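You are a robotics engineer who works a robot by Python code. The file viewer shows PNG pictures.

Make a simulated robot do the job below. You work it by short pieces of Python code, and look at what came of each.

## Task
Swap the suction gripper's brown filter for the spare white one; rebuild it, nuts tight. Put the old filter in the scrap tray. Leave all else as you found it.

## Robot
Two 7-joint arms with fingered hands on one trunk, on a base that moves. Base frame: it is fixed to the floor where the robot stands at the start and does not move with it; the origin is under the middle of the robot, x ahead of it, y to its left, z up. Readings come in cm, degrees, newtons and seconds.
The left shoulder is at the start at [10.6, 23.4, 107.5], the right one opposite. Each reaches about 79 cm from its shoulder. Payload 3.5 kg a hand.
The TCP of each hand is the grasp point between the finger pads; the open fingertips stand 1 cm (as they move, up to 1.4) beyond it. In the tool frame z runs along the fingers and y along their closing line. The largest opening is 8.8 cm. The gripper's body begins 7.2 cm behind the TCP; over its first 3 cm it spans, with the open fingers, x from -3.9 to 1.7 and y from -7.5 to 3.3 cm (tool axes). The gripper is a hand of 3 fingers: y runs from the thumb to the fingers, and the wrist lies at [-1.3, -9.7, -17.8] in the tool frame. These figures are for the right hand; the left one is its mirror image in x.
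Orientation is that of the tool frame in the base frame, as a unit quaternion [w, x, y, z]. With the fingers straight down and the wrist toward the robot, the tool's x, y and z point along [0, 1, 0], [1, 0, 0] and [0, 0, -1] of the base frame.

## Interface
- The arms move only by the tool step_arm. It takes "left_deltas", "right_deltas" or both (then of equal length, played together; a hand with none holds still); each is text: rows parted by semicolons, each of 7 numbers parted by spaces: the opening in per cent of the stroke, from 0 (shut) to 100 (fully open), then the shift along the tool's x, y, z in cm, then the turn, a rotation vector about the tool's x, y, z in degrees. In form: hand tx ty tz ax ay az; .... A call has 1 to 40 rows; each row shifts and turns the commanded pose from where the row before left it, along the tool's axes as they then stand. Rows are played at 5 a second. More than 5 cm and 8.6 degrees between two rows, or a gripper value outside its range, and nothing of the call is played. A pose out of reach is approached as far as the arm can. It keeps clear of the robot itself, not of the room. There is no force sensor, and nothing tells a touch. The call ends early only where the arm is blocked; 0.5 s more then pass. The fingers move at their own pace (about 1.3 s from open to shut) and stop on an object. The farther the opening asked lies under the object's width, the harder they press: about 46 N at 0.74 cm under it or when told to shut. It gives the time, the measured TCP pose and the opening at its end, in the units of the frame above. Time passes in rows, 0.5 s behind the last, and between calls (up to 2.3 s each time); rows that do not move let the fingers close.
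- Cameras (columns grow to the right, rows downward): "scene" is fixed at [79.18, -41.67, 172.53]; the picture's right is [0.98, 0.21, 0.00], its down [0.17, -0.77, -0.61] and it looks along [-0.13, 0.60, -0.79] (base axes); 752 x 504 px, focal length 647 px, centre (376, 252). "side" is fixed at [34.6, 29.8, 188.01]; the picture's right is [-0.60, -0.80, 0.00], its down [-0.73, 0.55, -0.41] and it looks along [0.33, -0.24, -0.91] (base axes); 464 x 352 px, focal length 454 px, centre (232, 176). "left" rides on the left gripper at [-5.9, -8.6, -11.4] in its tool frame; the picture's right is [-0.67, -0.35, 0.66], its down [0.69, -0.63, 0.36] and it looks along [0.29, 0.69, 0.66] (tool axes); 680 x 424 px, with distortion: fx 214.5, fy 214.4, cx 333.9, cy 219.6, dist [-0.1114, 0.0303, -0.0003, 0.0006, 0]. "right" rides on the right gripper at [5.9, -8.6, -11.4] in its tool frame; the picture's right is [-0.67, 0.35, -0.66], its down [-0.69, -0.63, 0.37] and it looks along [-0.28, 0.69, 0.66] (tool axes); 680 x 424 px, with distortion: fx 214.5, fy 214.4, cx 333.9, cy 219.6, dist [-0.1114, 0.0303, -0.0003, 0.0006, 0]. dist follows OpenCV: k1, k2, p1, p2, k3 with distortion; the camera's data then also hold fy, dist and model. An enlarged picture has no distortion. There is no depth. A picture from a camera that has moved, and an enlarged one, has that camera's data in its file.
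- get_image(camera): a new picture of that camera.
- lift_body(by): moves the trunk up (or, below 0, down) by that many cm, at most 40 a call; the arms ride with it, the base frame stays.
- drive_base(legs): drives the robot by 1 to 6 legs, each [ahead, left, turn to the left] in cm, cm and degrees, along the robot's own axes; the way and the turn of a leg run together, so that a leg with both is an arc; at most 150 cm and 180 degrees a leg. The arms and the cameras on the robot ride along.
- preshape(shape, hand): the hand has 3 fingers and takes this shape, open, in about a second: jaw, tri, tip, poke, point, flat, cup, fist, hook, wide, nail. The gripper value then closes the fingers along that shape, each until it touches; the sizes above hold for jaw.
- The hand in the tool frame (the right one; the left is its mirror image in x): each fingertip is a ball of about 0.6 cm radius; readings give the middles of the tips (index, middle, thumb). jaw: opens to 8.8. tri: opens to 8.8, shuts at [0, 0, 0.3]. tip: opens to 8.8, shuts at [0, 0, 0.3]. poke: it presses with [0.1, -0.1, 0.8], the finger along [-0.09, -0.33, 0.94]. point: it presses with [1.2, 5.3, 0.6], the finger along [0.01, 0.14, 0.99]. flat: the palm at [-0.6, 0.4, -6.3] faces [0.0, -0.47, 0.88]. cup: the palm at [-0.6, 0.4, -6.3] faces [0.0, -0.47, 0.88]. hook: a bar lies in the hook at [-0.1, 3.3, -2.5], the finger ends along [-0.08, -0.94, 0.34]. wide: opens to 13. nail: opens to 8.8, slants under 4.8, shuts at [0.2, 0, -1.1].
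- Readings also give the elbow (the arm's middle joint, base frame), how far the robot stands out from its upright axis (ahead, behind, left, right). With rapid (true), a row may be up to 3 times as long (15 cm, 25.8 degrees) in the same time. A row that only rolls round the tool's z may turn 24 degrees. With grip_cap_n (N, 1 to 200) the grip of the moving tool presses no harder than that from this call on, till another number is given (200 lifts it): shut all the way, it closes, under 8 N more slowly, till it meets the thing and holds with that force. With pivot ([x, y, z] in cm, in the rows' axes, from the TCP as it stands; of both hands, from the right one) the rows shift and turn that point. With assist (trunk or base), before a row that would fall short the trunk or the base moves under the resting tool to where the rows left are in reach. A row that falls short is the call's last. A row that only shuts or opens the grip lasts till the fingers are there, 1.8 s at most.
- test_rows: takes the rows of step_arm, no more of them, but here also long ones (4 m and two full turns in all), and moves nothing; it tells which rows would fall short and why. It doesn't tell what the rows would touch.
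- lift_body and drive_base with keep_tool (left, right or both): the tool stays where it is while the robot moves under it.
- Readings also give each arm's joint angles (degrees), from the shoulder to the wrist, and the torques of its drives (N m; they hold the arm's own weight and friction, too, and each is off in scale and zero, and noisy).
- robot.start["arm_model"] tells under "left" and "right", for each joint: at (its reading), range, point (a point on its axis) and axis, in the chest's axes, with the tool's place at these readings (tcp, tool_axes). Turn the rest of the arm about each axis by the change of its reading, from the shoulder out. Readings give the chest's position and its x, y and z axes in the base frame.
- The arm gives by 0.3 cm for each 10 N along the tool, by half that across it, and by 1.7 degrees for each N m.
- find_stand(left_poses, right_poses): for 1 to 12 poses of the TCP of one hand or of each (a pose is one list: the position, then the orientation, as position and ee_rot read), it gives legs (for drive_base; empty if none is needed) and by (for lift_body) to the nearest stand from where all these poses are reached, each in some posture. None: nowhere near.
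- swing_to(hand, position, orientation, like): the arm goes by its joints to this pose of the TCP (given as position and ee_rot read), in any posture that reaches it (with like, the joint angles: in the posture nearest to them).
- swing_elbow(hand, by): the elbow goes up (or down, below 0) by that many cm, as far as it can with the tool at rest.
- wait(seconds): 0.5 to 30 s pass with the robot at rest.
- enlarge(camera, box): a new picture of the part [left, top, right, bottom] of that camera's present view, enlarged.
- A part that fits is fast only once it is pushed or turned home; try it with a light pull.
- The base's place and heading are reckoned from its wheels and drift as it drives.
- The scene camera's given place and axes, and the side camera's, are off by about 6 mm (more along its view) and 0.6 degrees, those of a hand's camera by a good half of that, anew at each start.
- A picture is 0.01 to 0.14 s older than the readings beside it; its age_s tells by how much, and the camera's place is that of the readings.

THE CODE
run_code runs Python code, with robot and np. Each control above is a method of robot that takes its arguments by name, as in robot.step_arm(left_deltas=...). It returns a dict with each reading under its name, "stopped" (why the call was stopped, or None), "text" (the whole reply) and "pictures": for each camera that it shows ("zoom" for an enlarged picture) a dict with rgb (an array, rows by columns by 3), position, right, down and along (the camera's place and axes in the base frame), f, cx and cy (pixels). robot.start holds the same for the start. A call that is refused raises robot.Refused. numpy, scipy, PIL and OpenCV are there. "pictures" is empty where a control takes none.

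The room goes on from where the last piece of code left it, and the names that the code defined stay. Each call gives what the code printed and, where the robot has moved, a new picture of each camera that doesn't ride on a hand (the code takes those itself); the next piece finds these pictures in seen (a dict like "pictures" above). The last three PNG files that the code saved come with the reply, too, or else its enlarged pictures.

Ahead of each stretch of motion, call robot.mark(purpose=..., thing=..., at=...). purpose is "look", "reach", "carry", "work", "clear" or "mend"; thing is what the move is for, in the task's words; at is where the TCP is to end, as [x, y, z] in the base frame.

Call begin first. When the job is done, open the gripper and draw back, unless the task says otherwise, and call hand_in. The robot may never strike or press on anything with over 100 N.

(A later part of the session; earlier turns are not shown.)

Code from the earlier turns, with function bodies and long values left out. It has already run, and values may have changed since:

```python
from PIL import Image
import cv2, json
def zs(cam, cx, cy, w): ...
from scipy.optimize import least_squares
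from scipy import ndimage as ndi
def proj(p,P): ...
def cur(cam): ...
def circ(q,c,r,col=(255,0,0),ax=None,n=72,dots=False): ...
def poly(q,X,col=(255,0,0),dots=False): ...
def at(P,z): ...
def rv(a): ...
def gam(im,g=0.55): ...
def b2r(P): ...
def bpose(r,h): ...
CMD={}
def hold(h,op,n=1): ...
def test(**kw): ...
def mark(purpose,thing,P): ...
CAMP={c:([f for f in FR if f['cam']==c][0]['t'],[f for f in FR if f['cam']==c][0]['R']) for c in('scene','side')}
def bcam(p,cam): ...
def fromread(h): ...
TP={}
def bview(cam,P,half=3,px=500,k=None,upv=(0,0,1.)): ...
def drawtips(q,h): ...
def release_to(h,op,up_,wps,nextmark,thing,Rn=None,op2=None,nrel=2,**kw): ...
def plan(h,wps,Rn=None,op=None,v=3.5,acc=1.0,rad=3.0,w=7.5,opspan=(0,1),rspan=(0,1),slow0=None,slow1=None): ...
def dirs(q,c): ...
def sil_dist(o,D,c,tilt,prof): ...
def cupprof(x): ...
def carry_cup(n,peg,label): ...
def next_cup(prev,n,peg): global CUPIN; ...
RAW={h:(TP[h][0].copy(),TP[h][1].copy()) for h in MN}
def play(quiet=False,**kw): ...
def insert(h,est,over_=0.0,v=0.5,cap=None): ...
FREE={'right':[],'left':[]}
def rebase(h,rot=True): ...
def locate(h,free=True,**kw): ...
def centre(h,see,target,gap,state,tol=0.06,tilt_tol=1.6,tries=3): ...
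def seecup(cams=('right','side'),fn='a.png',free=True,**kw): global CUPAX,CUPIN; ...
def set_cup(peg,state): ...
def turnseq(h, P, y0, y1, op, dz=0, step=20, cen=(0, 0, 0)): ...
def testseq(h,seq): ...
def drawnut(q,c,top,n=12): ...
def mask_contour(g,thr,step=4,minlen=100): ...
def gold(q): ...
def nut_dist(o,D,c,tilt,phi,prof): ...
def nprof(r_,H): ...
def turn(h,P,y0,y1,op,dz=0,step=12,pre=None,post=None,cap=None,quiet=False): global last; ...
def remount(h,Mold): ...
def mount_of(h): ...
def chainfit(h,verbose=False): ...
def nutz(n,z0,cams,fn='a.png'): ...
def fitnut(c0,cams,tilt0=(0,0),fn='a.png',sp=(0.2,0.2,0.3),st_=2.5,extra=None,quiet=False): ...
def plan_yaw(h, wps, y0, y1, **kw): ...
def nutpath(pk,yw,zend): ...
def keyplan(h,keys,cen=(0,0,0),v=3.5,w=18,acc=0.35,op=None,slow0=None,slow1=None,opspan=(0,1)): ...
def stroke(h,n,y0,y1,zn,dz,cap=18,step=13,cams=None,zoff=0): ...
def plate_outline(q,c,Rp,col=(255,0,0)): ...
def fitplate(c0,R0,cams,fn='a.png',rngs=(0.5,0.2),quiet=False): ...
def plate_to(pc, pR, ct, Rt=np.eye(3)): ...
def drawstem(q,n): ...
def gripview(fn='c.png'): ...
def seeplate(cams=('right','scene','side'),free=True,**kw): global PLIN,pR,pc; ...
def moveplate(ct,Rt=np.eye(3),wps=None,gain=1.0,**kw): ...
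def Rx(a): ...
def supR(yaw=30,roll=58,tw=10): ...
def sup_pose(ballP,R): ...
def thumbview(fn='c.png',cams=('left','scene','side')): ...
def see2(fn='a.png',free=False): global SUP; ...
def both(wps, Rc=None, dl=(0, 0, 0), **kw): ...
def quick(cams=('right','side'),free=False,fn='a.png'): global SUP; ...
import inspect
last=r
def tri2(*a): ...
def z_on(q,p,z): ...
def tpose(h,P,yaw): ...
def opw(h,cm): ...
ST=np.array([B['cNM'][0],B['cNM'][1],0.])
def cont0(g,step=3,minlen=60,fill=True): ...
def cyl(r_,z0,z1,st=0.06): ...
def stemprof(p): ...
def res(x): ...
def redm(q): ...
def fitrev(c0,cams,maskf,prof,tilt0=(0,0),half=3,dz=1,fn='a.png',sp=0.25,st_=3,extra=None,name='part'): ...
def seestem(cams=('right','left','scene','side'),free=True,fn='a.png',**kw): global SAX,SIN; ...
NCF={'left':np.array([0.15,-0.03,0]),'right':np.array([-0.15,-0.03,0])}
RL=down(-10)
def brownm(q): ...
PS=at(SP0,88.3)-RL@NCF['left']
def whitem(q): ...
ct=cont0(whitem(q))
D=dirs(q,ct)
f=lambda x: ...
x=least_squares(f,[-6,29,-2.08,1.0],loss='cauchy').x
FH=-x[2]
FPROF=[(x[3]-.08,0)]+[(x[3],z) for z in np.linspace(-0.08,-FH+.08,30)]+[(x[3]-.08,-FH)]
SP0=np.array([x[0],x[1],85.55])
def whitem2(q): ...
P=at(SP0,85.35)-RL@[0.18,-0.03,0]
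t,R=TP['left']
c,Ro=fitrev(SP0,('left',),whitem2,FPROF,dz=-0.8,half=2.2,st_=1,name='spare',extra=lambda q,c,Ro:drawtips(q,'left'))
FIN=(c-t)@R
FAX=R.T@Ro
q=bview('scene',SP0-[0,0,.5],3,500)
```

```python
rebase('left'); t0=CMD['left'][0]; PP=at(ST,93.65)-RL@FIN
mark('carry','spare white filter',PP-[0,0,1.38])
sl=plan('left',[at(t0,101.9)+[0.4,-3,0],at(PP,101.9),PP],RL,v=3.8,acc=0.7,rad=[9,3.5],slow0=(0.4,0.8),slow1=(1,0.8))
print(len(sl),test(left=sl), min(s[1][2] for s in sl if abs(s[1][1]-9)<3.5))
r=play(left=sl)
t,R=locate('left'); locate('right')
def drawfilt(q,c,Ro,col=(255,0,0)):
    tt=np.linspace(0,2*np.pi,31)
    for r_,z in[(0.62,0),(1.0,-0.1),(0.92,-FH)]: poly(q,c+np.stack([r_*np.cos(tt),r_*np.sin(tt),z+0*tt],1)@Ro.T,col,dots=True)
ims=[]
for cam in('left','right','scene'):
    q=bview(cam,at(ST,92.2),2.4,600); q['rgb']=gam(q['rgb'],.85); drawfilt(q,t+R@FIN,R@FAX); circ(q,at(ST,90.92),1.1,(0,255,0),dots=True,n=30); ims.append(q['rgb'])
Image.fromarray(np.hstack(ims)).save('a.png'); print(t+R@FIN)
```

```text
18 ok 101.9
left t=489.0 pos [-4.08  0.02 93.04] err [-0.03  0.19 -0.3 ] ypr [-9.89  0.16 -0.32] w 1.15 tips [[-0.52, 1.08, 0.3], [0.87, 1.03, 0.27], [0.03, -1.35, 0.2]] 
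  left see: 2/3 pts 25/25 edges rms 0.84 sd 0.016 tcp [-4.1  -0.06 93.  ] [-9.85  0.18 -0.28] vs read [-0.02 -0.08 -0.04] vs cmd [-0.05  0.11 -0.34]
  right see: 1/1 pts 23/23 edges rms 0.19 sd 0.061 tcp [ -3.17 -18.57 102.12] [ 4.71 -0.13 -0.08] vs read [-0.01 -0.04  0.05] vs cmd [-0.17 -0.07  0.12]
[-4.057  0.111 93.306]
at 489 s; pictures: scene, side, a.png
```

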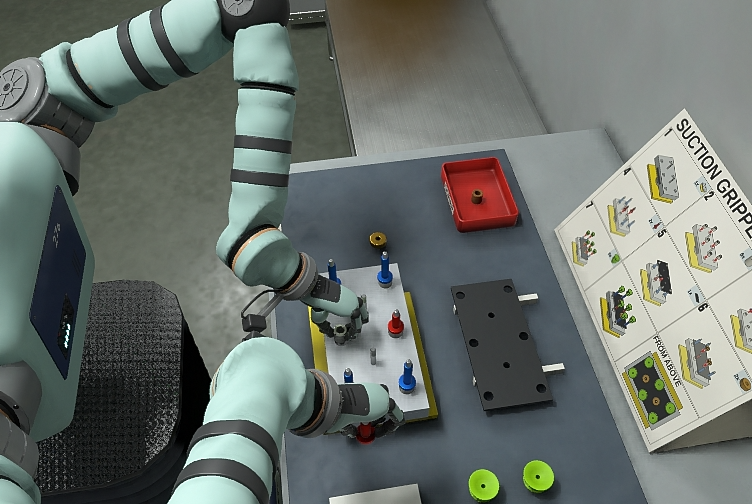

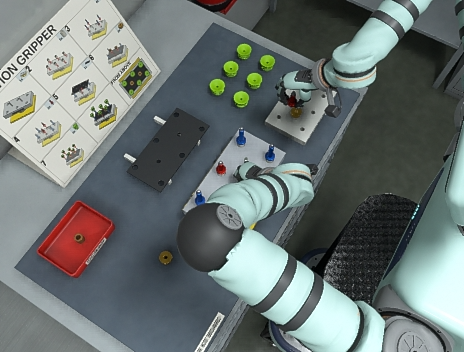

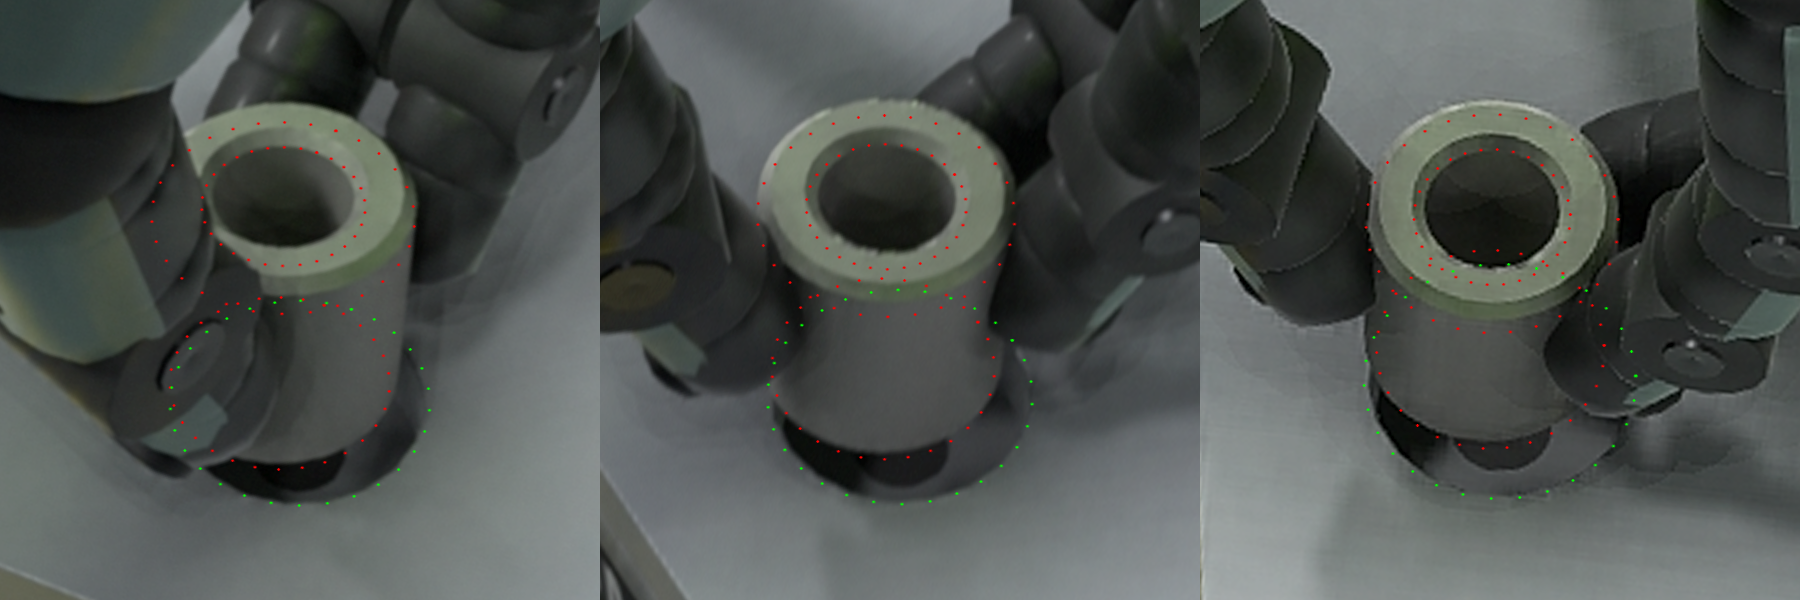

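```python
def fitfilt(c0,cams,tilt0=(0,0),fn='a.png',zmin=-9,st_=1.5,FHf=None,extra=None):
    qs=[bview(cam,c0-[0,0,0.9],2.3,560) for cam in cams]
    G=[ndi.gaussian_filter(np.log(np.asarray(q['rgb']).astype(np.float32)+20),(1.5,1.5,0)) for q in qs]
    x=np.array([0,0,0,*tilt0,0.],float)
    def pts(q,x):
        c=c0+x[:3]; Ro=rv(np.radians([x[3],x[4],0])); o=(q['position']-c)@Ro; az=np.arctan2(o[1],o[0]); L=[]
        for a in np.radians(np.arange(0,360,10)):
            e=np.array([np.cos(az+a),np.sin(az+a),0]); tg=np.array([-e[1],e[0],0]); ca=np.cos(a)
            if ca>0.3: L.append((0.62*e,tg,0))
            if ca<-0.5: L.append((0.93*e-[0,0,0.02],tg,0))
            if ca>0.45 and -2.2>zmin: L.append((0.98*e-[0,0,2.14],tg,1))
        d=np.hypot(o[0],o[1])
        for sg in(1,-1):
            a=sg*np.arccos(1/d); e=np.array([np.cos(az+a),np.sin(az+a),0])
            for z in np.arange(-0.15,max(zmin,-2.05),-0.15): L.append((e+[0,0,z],np.array([0,0,1.]),0))
        return L
    def pr(q,x,Xl,b): return np.array(proj(q,c0+x[:3]+rv(np.radians([x[3],x[4],0]))@(Xl-[0,0,b*x[5]])))
    for rng in(22,9,5):
        E=[]
        for k,(q,g) in enumerate(zip(qs,G)):
            for Xl,tg,b in pts(q,x):
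                p=pr(q,x,Xl,b); d=pr(q,x,Xl+0.01*tg,b)-p; d/=np.linalg.norm(d); n=np.array([-d[1],d[0]]); ss=np.arange(-rng-1,rng+1.1,0.5)
                pp=p[None]+ss[:,None]*n-0.5; v=np.stack([ndi.map_coordinates(g[...,j],[pp[:,1],pp[:,0]],order=1) for j in range(3)],1)
                gr=np.linalg.norm(np.gradient(v,axis=0),axis=1)*2; w=gr*np.exp(-0.5*(ss/rng)**2); i=np.argmax(w[2:-2])+2
                if gr[i]>0.02 and gr[i]>=gr[i-1] and gr[i]>=gr[i+1]: E.append((k,Xl,b,p+ss[i]*n,n))
        def res(x,fs):
            e=np.array([np.dot(pr(qs[k],x,Xl,b)-m,n)/1.5 for k,Xl,b,m,n in E]); return np.concatenate([0.6*np.sign(e)*fs*np.sqrt(np.log1p((e/fs)**2)),x[:3]/0.25,(x[3:5]-tilt0)/st_,x[5:]/0.05])
        for fs in(5,1): s=least_squares(res,x,args=(fs,)); x=s.x
    c=c0+x[:3]; Ro=rv(np.radians([x[3],x[4],0])); ims=[gam(q['rgb'],.8) for q in qs]; ok=np.abs(s.fun[:-6])<0.8
    for (k,Xl,b,m,n),g in zip(E,ok): cv2.circle(ims[k],(int(m[0]),int(m[1])),2,(0,255,0) if g else (255,0,255),-1)
    if extra:
        for q,im in zip(qs,ims): q['rgb']=im; extra(q)
        ims=[q['rgb'] for q in qs]
    Image.fromarray(np.hstack(ims)).save(fn); bot=c+Ro@[0,0,-2.2-x[5]]
    print('  filter top',c.round(3),'tilt',x[3:5].round(1),'dh %.2f'%x[5],'bottom',bot.round(3),'%d/%d'%(ok.sum(),len(E)),'sd',np.sqrt(np.diag(np.linalg.inv(s.jac.T@s.jac))).round(2)); return c,Ro,bot
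c,Ro,bot=fitfilt(t+R@FIN+[0,0,0.2],('left','right','scene'),tilt0=(1,0.3))
```

```text
filter top [-4.048  0.14  93.505] tilt [0.3 1.2] dh 0.01 bottom [-4.094  0.153 91.291] 76/81 sd [0.01 0.01 0.01 0.39 0.35 0.02]
at 489 s; pictures: a.png
```

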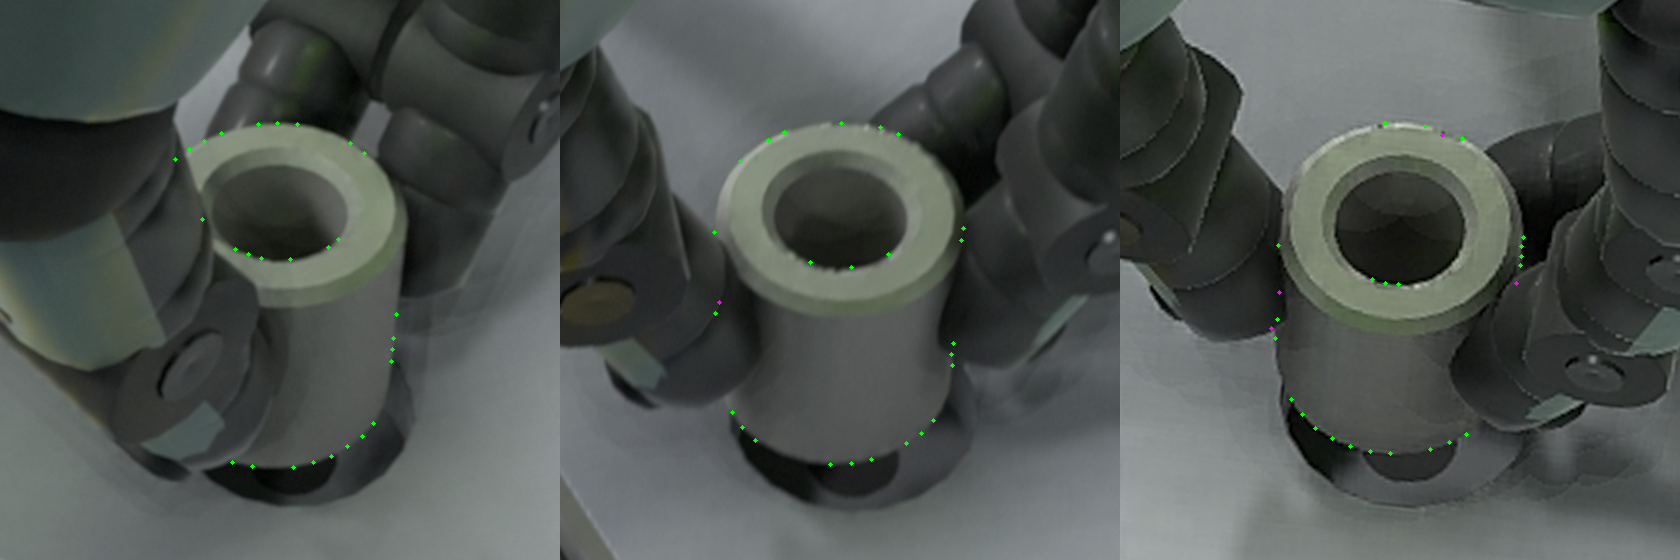

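```python
t,R=TP['left']; FIN=(c-t)@R; FAX=R.T@Ro; FH=2.2
FREE['left']=[(RAW['left'],TP['left'])]; rebase('left'); t0=CMD['left'][0]; d=np.array([-4.01,0.01,0])-at(bot,0)
r=play(left=plan('left',[t0+d+[0,0,-0.08],t0+d+[0,0,-1.1]],v=0.4,acc=0.4,rad=0.1))
t,R=locate('left',free=False); locate('right',quiet=True)
c,Ro,bot=fitfilt(t+R@FIN,('left','right','scene'),tilt0=(0.3,1),zmin=-1.3,extra=lambda q:drawtips(q,'left')); print((c-t)@R-FIN)
```

```text
left t=490.1 pos [-3.94 -0.24 91.92] err [ 0.07 -0.03  0.02] ypr [-9.89  0.24 -0.25] w 1.15 tips [[-0.48, 1.02, 0.23], [0.87, 1.03, 0.27], [0.03, -1.35, 0.2]] 
  left see: 2/3 pts 25/25 edges rms 0.89 sd 0.016 tcp [-3.92 -0.23 91.91] [-9.85  0.2  -0.22] vs read [ 0.02  0.01 -0.02] vs cmd [ 0.09 -0.02  0.  ]
  filter top [-3.873 -0.01  92.404] tilt [-0.   0.5] dh 0.00 bottom [-3.89  -0.011 90.205] 60/62 sd [0.01 0.01 0.02 0.49 0.6  0.05]
[ 0.013 -0.003  0.005]
at 490 s; pictures: scene, side, a.png
```

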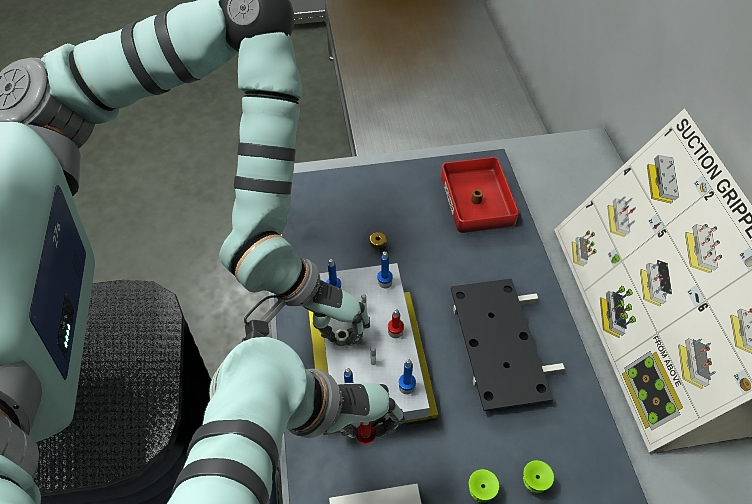

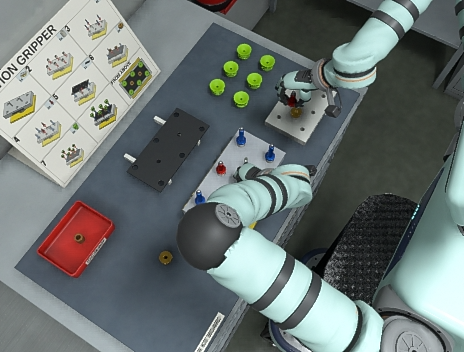

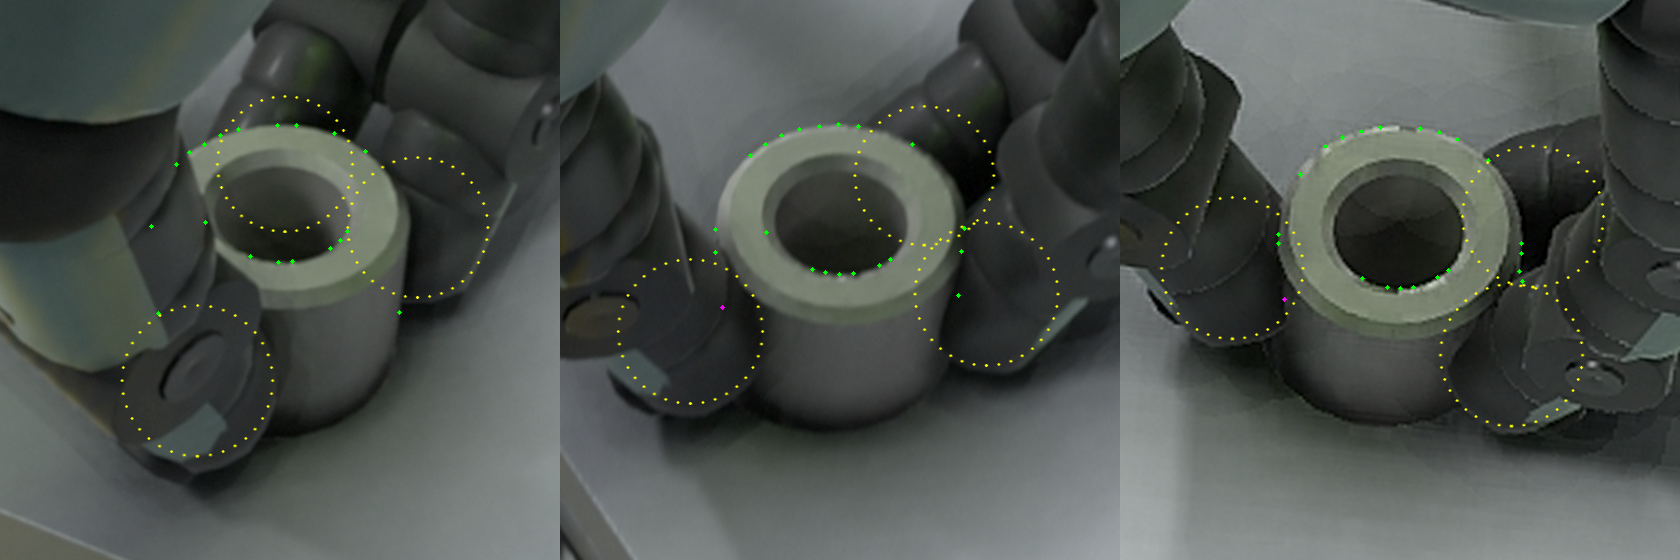

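```python
r=play(left=plan('left',[CMD['left'][0]+[-0.07,0,-0.15]],v=0.3,acc=0.4),quiet=True)
t0=CMD['left'][0].copy(); LW=np.array([0,19,101.])
mark('clear','spare white filter',LW)
r=play(left=hold('left',38),quiet=True)
locate('left'); locate('right',quiet=True)
FC,FRo,fb=fitfilt(at(ST,92.27),('left','right','scene'),zmin=-1.3,extra=lambda q:drawtips(q,'left'))
c,Ro=seestem(cams=('right','scene','side'),dz=0,fn='b.png')
```

```text
left see: 2/3 pts 23/25 edges rms 0.66 sd 0.016 tcp [-4.01 -0.21 91.87] [-9.84  0.14 -0.26] vs read [-0.09 -0.03  0.14] vs cmd [ 0.07 -0.    0.11]
  filter top [-3.897  0.022 92.313] tilt [-0.9  0.1] dh 0.00 bottom [-3.901 -0.011 90.113] 74/77 sd [0.01 0.01 0.01 0.45 0.46 0.05]
  right see: 2/2 pts 25/25 edges rms 0.26 sd 0.051 tcp [ -3.18 -18.58 102.14] [ 4.74 -0.09 -0.08] vs read [-0.04 -0.05  0.08] vs cmd [-0.18 -0.08  0.14]
Traceback (most recent call last):
  File "code125", line 7, in <module>
    c,Ro=seestem(cams=('right','scene','side'),dz=0,fn='b.png')
         ~~~~~~~^^^^^^^^^^^^^^^^^^^^^^^^^^^^^^^^^^^^^^^^^^^^^^^
  File "code112", line 6, in seestem
    c,Ro=fitrev(t+R@SIN,cams,redm,SPROF,tilt0=np.degrees([-ax[1],ax[0]]),name='stem',fn=fn,**kw); o=SIN; SIN=(c-t)@R; SAX=R.T@Ro; print('  slip',(SIN-o).round(2))
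         ~~~~~~^^^^^^^^^^^^^^^^^^^^^^^^^^^^^^^^^^^^^^^^^^^^^^^^^^^^^^^^^^^^^^^^^^^^^^^^^^^^^^^^^
  File "code109", line 20, in fitrev
    for fs in(5,2,1): s=least_squares(res,x,args=(fs,)); x=s.x
                        ~~~~~~~~~~~~~^^^^^^^^^^^^^^^^^^
  File "code109", line 17, in res
    e=np.concatenate([sil_dist(q['position'],D,c0+x[:3],x[3:],prof)/0.02 for q,ct,D in data if len(ct)])
ValueError: need at least one array to concatenate
at 493 s; pictures: scene, side, a.png
```

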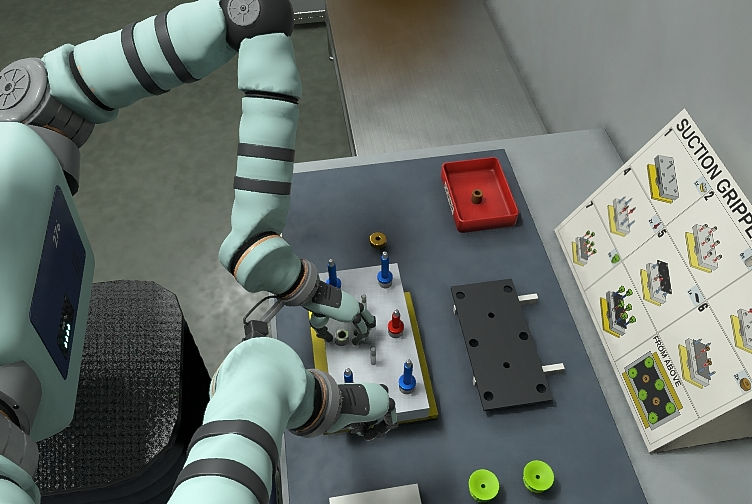

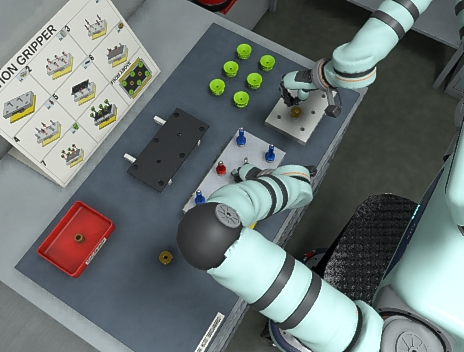

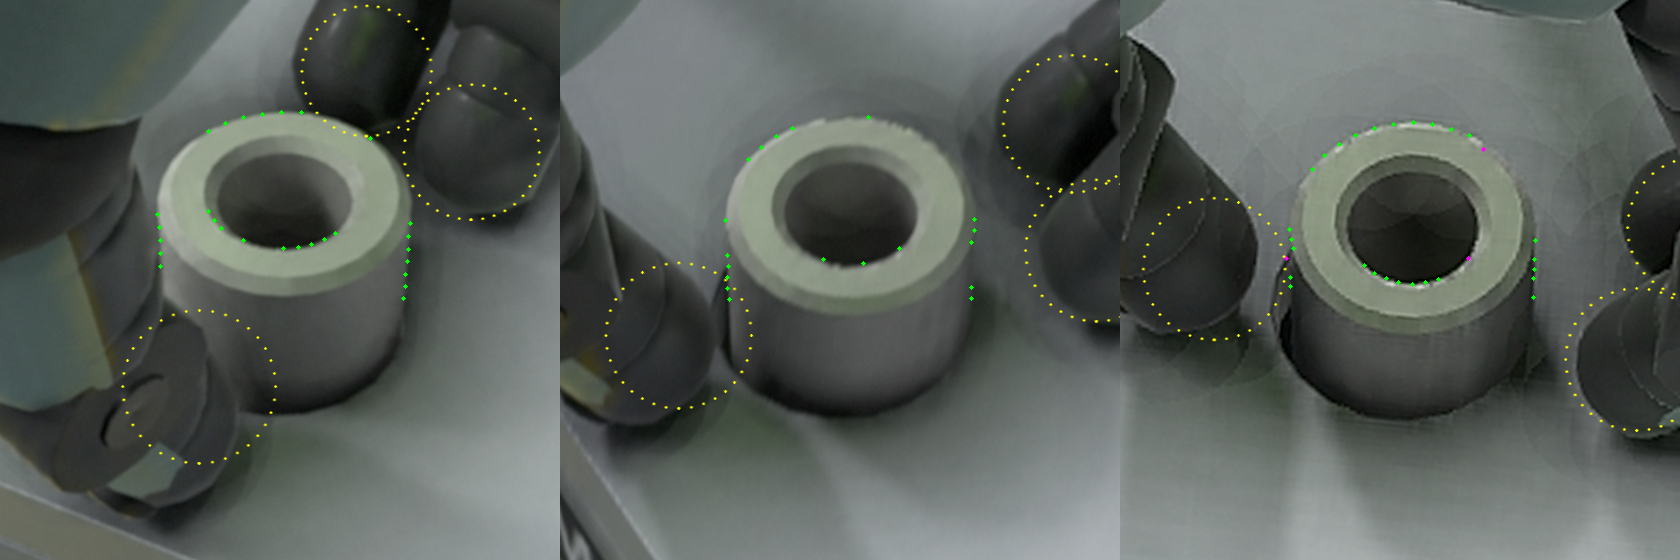

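```python
print(last['right_fingertips'],last['text'][:600])
ims=[]
for cam in('right','left'):
    p=cur(cam); ims.append(gam(np.asarray(p['rgb']),.8))
Image.fromarray(np.hstack(ims)).save('a.png')
ims=[]
for cam in('scene','side'):
    q=bview(cam,[-3,-17,84],14,800); ims.append(gam(q['rgb'],.8))
Image.fromarray(np.hstack(ims)).save('b.png')
```

```text
[[0.53, 0.41, 0.41], [-0.9, 0.47, 0.28], [0.02, -0.55, 0.31]] time_s: 492.6
left_position: [63.43, 2.56, 91.51]
left_ee_rot: [0.001, 0.634, 0.773, 0.004]
left_width: 3.11
left_shape: jaw
left_fingertips: [[-0.38, 2.0, 0.34], [0.93, 2.35, 0.35], [-0.09, -1.52, 0.14]]
left_joint angles: [116.5, 30.2, -116.1, 122.2, 67.1, -71.5, 145.6]
left_joint torques: [10.36, 2.69, 3.22, -0.61, -0.13, -0.2, 0.1]
left_elbow: [49.37, 22.1, 129.52]
right_position: [70.77, -14.26, 101.85]
right_ee_rot: [0.002, 0.53, 0.848, 0.0]
right_width: 0.02
right_shape: wide
right_fingertips: [[0.53, 0.41, 0.41], [-0.9, 0.47, 0.28], [0.02, -0.55, 0.31]]
right_joint angles: [114.9, 77.5
at 493 s; pictures: a.png, b.png
```

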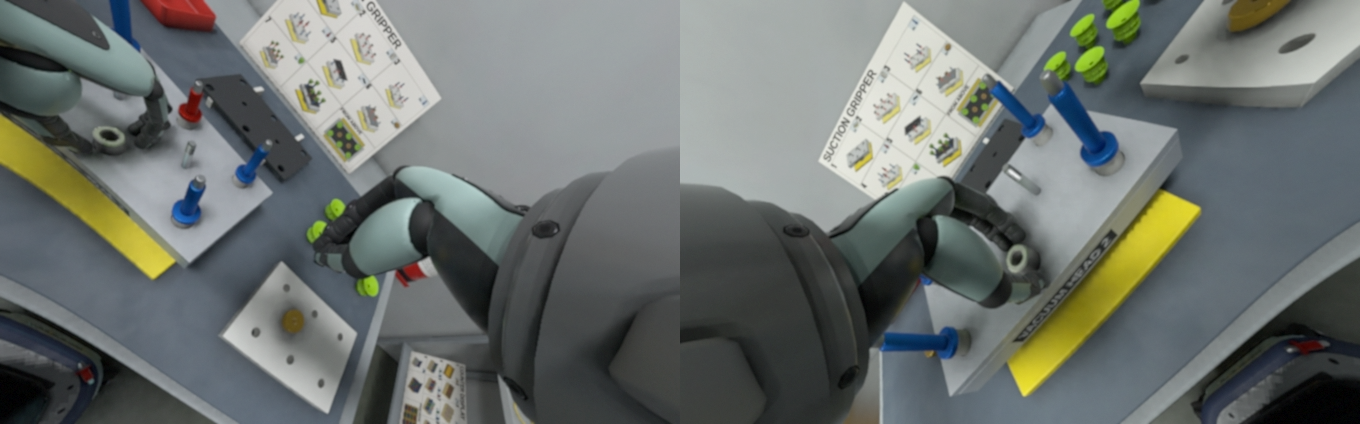

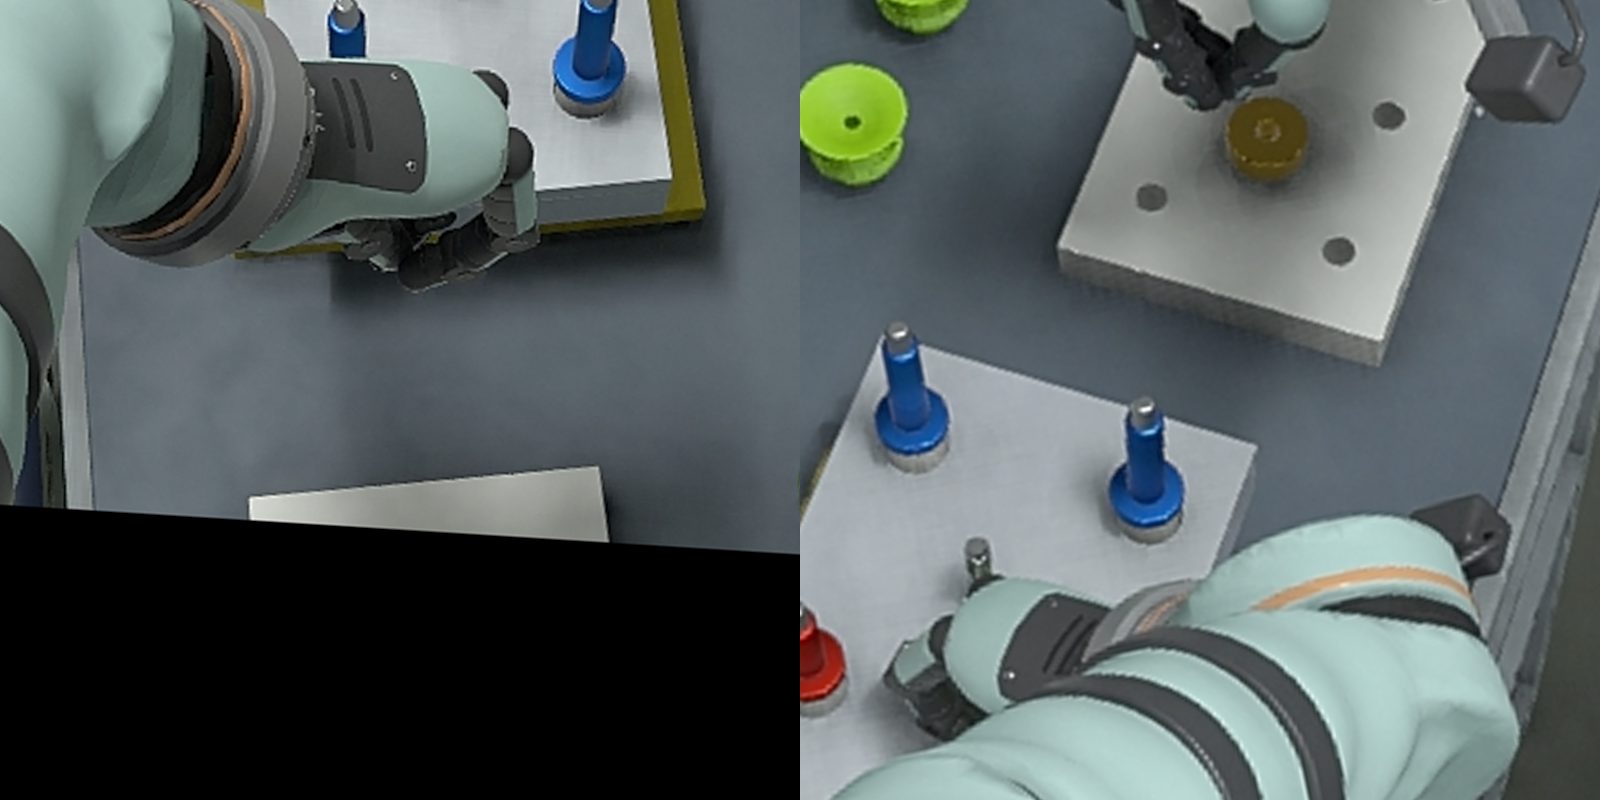

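```python
a=zs('right',87,373,113); b=zs('left',625,347,113)
Image.fromarray(np.hstack([gam(np.asarray(a['rgb']),.7),gam(np.asarray(b['rgb']),.7)])).save('a.png')
p=cur('side'); Image.fromarray(gam(np.asarray(p['rgb']),.8)).resize((1392,1056),Image.LANCZOS).save('b.png')
p=cur('scene'); Image.fromarray(gam(np.asarray(p['rgb']),.8)).resize((1504,1008),Image.LANCZOS).save('c.png')
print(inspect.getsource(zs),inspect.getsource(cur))
```

```text
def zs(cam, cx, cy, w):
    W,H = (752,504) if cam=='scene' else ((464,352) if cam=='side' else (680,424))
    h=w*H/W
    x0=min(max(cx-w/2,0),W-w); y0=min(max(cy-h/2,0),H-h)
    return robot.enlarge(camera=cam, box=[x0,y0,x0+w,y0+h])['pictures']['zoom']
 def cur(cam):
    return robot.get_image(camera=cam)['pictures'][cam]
at 493 s; pictures: a.png, b.png, c.png
```

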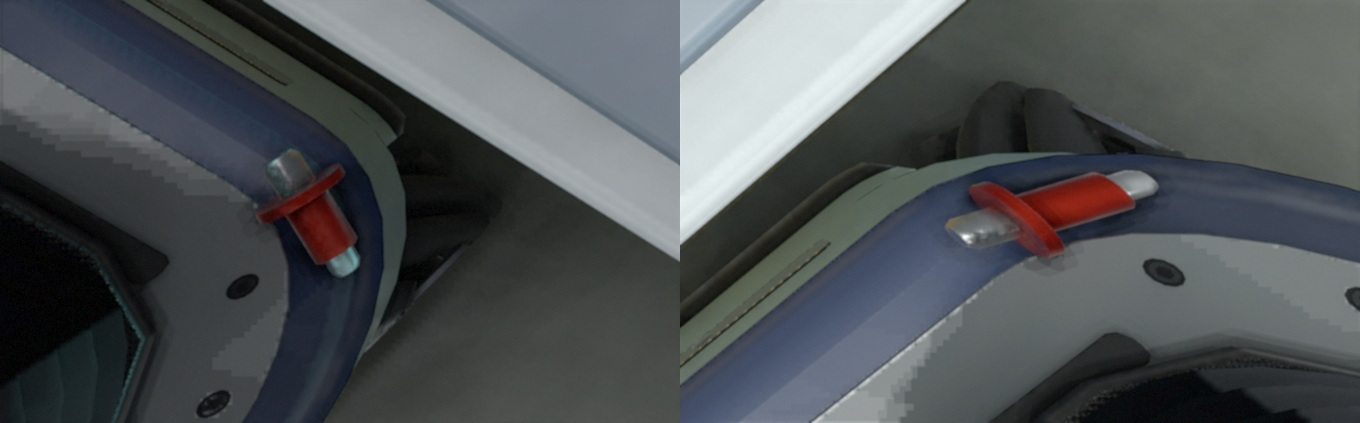

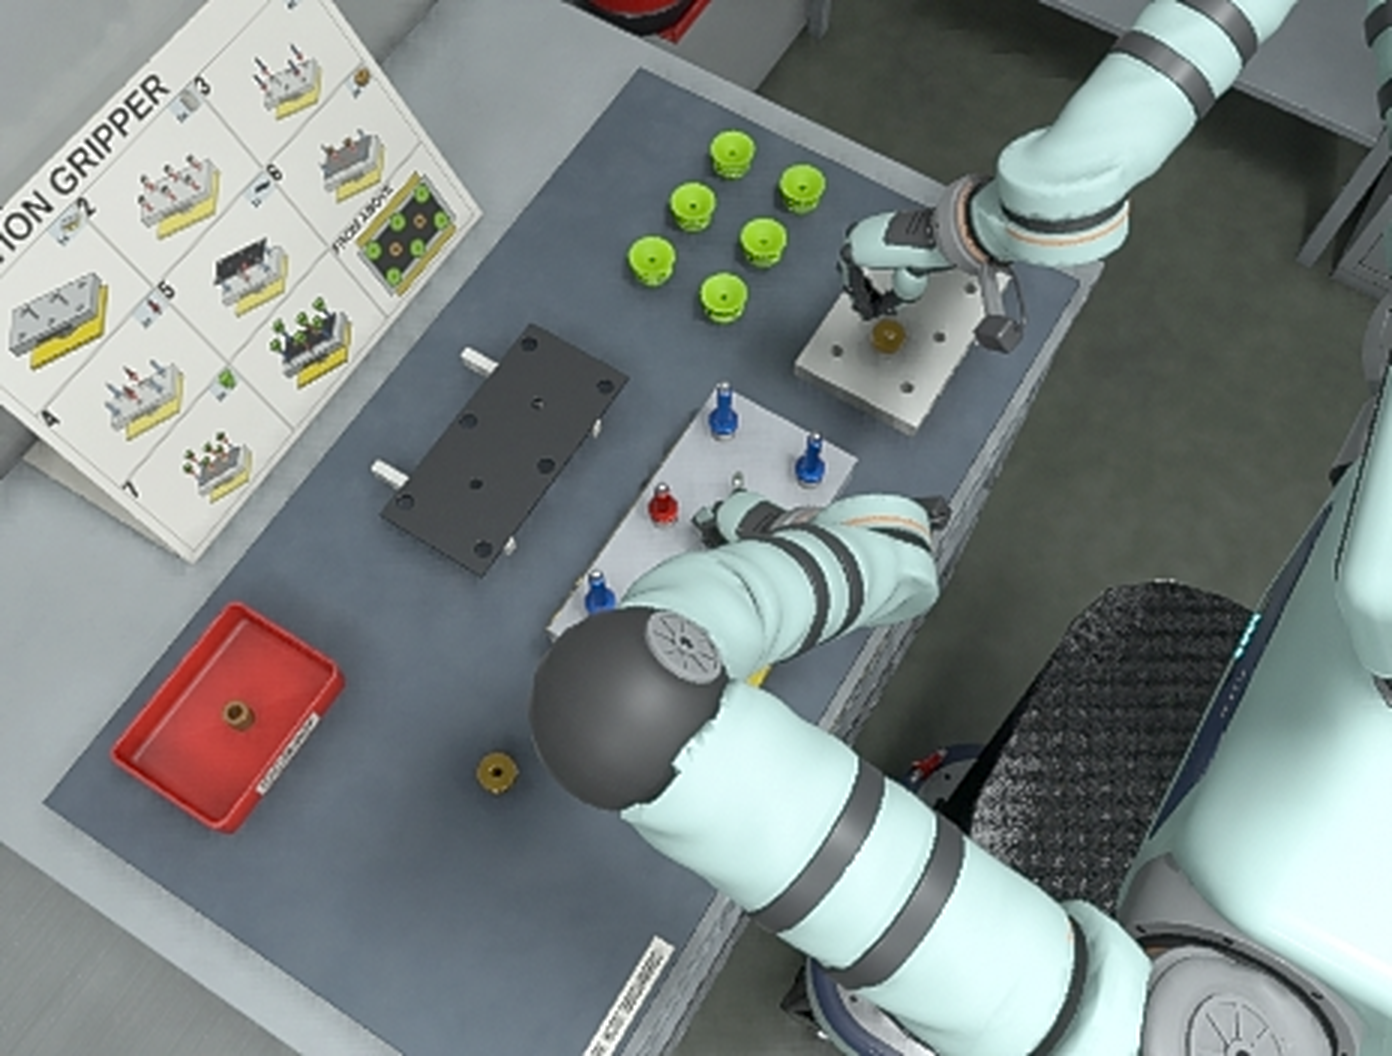

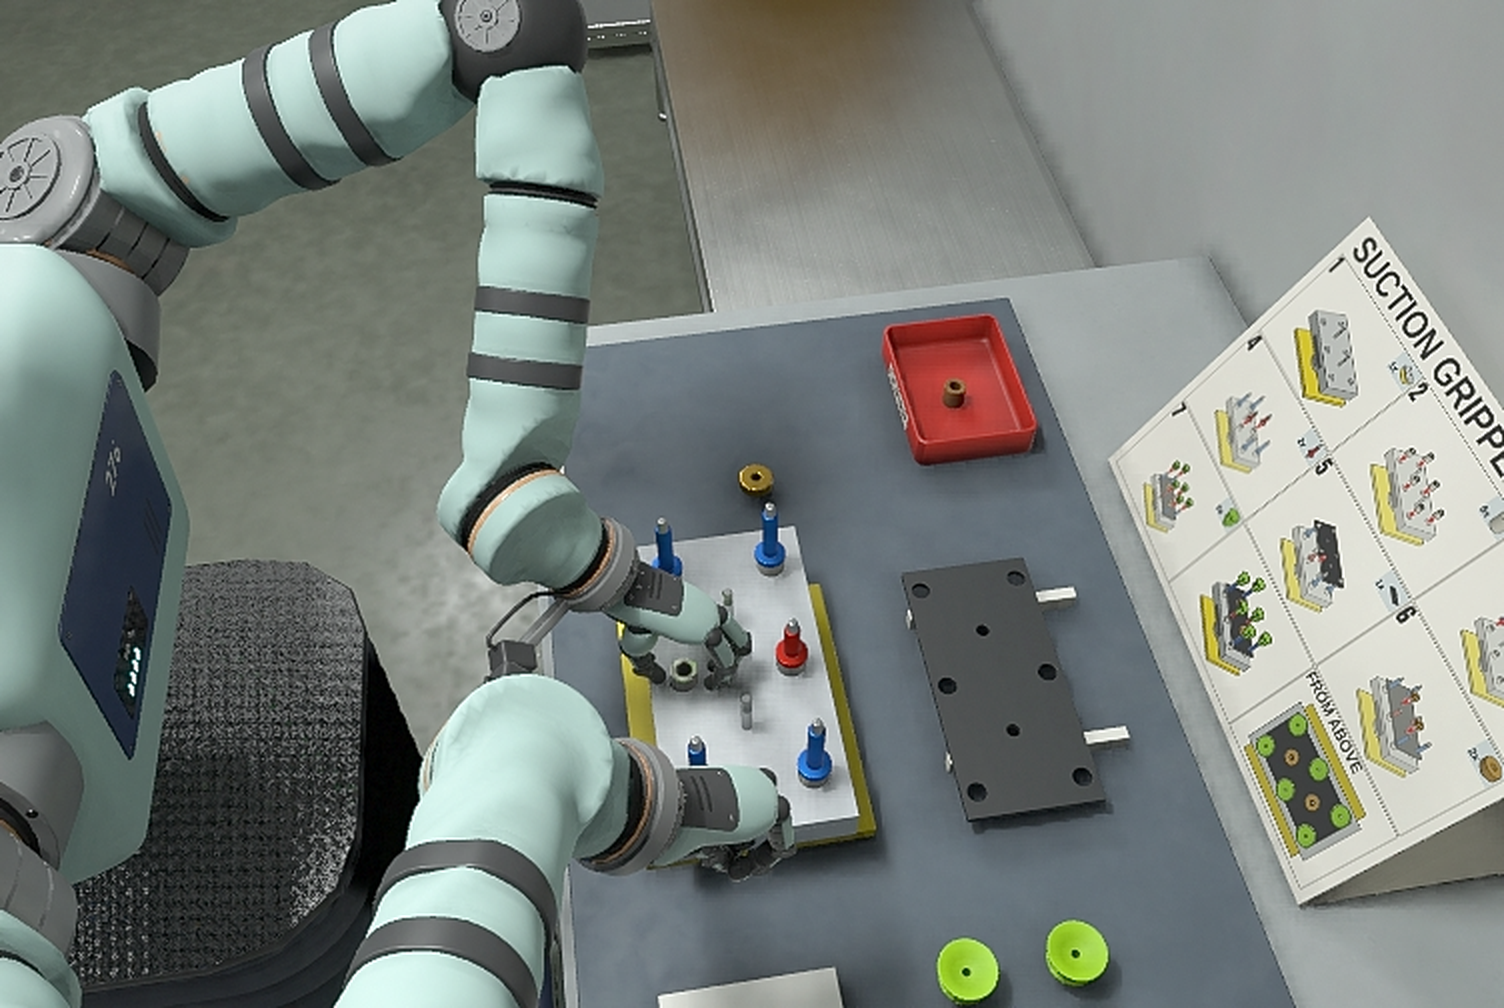

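```python
qa=bcam(a,'right'); qb=bcam(b,'left')
for nm,pa,pb in[('plug end',(283,158),(953-680,228)),('collar',(301,195),(1017-680,221)),('barb end',(347,270),(1155-680,181))]:
    X,e=tri2((qa,pa),(qb,pb)); print(nm,X.round(2),b2r(X).round(2),e)
print({k:v for k,v in robot.start.items() if k not in('pictures','arm_model','text')})
print(robot.start['text'][:3000])
print(last['text'])
```

```text
plug end [-23.1  -10.35  27.01] [ 49.23 -13.87  26.8 ] [array([ 0.9, -0.7]), array([1.1, 0.7])]
collar [-23.95 -11.99  25.77] [ 49.03 -15.71  25.56] [array([-2. ,  1.6]), array([-2.5, -1.7])]
barb end [-24.86 -15.66  27.36] [ 49.52 -19.46  27.15] [array([-3.2,  2.8]), array([-4.6, -2.8])]
{'stopped': None, 'time_s': 0.0, 'left_position': [43.85, 25.95, 112.15], 'left_ee_rot': [0.001, 0.707, 0.707, -0.001], 'left_width': 8.78, 'left_shape': 'jaw', 'left_fingertips': [[-0.52, 4.8, 0.18], [0.91, 5.01, 0.26], [0.04, -5.02, 0.09]], 'left_joint angles': [98.4, 93.2, -37.2, 124.1, 135.0, -118.2, 97.9], 'left_joint torques': [6.86, 1.82, 4.05, -2.78, -0.18, 0.03, 0.08], 'left_elbow': [21.61, 49.94, 116.98], 'right_position': [42.61, -16.79, 112.45], 'right_ee_rot': [-0.001, 0.707, 0.707, 0.0], 'right_width': 8.75, 'right_shape': 'jaw', 'right_fingertips': [[0.48, 4.83, 0.2], [-0.86, 4.98, 0.26], [0.0, -5.03, 0.14]], 'right_joint angles': [122.7, 80.5, -58.9, 126.6, -124.2, 118.9, -144.7], 'right_joint torques': [8.03, 0.98, 3.3, -4.6, -0.34, -0.3, 0.03], 'right_elbow': [26.81, -45.27, 121.56], 'trunk travel left (down, up)': [-15.0, 30.5], 'robot x, y, heading': [-0.04, 0.22, -0.0], 'stands out': [50.3, 23.4, 56.4, 51.3], 'chest position': [4.65, 0.14, 106.59], 'chest axes': [[0.9695, -0.0001, -0.245], [0.0, 1.0, -0.0003], [0.245, 0.0003, 0.9695]]}
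time_s: 0.0
left_position: [43.85, 25.95, 112.15]
left_ee_rot: [0.001, 0.707, 0.707, -0.001]
left_width: 8.78
left_shape: jaw
left_fingertips: [[-0.52, 4.8, 0.18], [0.91, 5.01, 0.26], [0.04, -5.02, 0.09]]
left_joint angles: [98.4, 93.2, -37.2, 124.1, 135.0, -118.2, 97.9]
left_joint torques: [6.86, 1.82, 4.05, -2.78, -0.18, 0.03, 0.08]
left_elbow: [21.61, 49.94, 116.98]
right_position: [42.61, -16.79, 112.45]
right_ee_rot: [-0.001, 0.707, 0.707, 0.0]
right_width: 8.75
right_shape: jaw
right_fingertips: [[0.48, 4.83, 0.2], [-0.86, 4.98, 0.26], [0.0, -5.03, 0.14]]
right_joint angles: [122.7, 80.5, -58.9, 126.6, -124.2, 118.9, -144.7]
right_joint torques: [8.03, 0.98, 3.3, -4.6, -0.34, -0.3, 0.03]
right_elbow: [26.81, -45.27, 121.56]
trunk travel left (down, up): [-15.0, 30.5]
robot x, y, heading: [-0.04, 0.22, -0.0]
stands out: [50.3, 23.4, 56.4, 51.3]
chest position: [4.65, 0.14, 106.59]
chest axes: [[0.9695, -0.0001, -0.245], [0.0, 1.0, -0.0003], [0.245, 0.0003, 0.9695]]
time_s: 492.6
left_position: [63.43, 2.56, 91.51]
left_ee_rot: [0.001, 0.634, 0.773, 0.004]
left_width: 3.11
left_shape: jaw
left_fingertips: [[-0.38, 2.0, 0.34], [0.93, 2.35, 0.35], [-0.09, -1.52, 0.14]]
left_joint angles: [116.5, 30.2, -116.1, 122.2, 67.1, -71.5, 145.6]
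left_joint torques: [10.36, 2.69, 3.22, -0.61, -0.13, -0.2, 0.1]
left_elbow: [49.37, 22.1, 129.52]
right_position: [70.77, -14.26, 101.85]
right_ee_rot: [0.002, 0.53, 0.848, 0.0]
right_width: 0.02
right_shape: wide
right_fingertips: [[0.53, 0.41, 0.41], [-0.9, 0.47, 0.28], [0.02, -0.55, 0.31]]
right_joint angles: [114.9, 77.5, -107.6, 139.3, -142.7, 71.7, -107.4]
right_joint torques: [9.12, 1.46, 3.66, -1.81, -0.33, -0.04, 0.02]
right_elbow: [63.65, -46.08, 131.42]
left joints allow a turn about the tool's z of: [210.0, -40.0]
trunk travel left (down, up): [-25.0, 20.4]
robot x, y, heading: [25.01, -12.1, 21.1]
stands out: [46.7, 26.4, 31.0, 52.5]
chest position: [25.97, -12.34, 117.53]
chest axes: [[0.9281, 0.3547, -0.1132], [-0.3569, 0.9342, 0.0009], [0.1061, 0.0395, 0.9936]]
at 493 s; pictures: none, as the robot has not moved
```

```python
P_=robot.start['pictures']; print(list(P_))
Image.fromarray(np.vstack([np.hstack([gam(np.asarray(P_[c]['rgb']),.7) for c in('left','right')])])).resize((2040,636),Image.LANCZOS).save('a.png')
Image.fromarray(gam(np.asarray(P_['scene']['rgb']),.7)).resize((1504,1008),Image.LANCZOS).save('b.png')
Image.fromarray(gam(np.asarray(P_['side']['rgb']),.7)).resize((1392,1056),Image.LANCZOS).save('c.png')
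print(robot.start['arm_model']['right'])
```

```text
['scene', 'right', 'left', 'side']
{'at': [122.68, 80.54, -58.92, 126.6, -124.18, 118.87, -144.73], 'range': [[-66.0, 170.0], [-23.0, 147.0], [-147.0, 147.0], [2.0, 144.0], [-164.0, 164.0], [-164.0, 164.0], [-172.0, 172.0]], 'point': [[3.62, -17.34, 0.05], [5.29, -23.17, 2.98], [8.69, -30.24, 7.47], [17.66, -44.95, 19.95], [19.77, -36.9, 24.72], [21.08, -18.2, 29.86], [25.37, -18.19, 26.42]], 'axis': [[-0.0009, -0.9554, 0.2952], [0.5426, -0.2484, -0.8024], [0.3759, -0.7825, 0.4965], [-0.8526, -0.082, 0.5162], [0.0674, 0.9621, 0.2643], [0.0772, 0.7075, -0.7025], [0.7803, 0.0008, -0.6254]], 'slides': [False, False, False, False, False, False, False], 'tcp': [34.86, -16.91, 15.02], 'tool_axes': [[-0.0006, 1.0, 0.0006], [0.9691, 0.0004, 0.2468], [0.2468, 0.0007, -0.9691]]}
at 493 s; pictures: b.png, c.png
```

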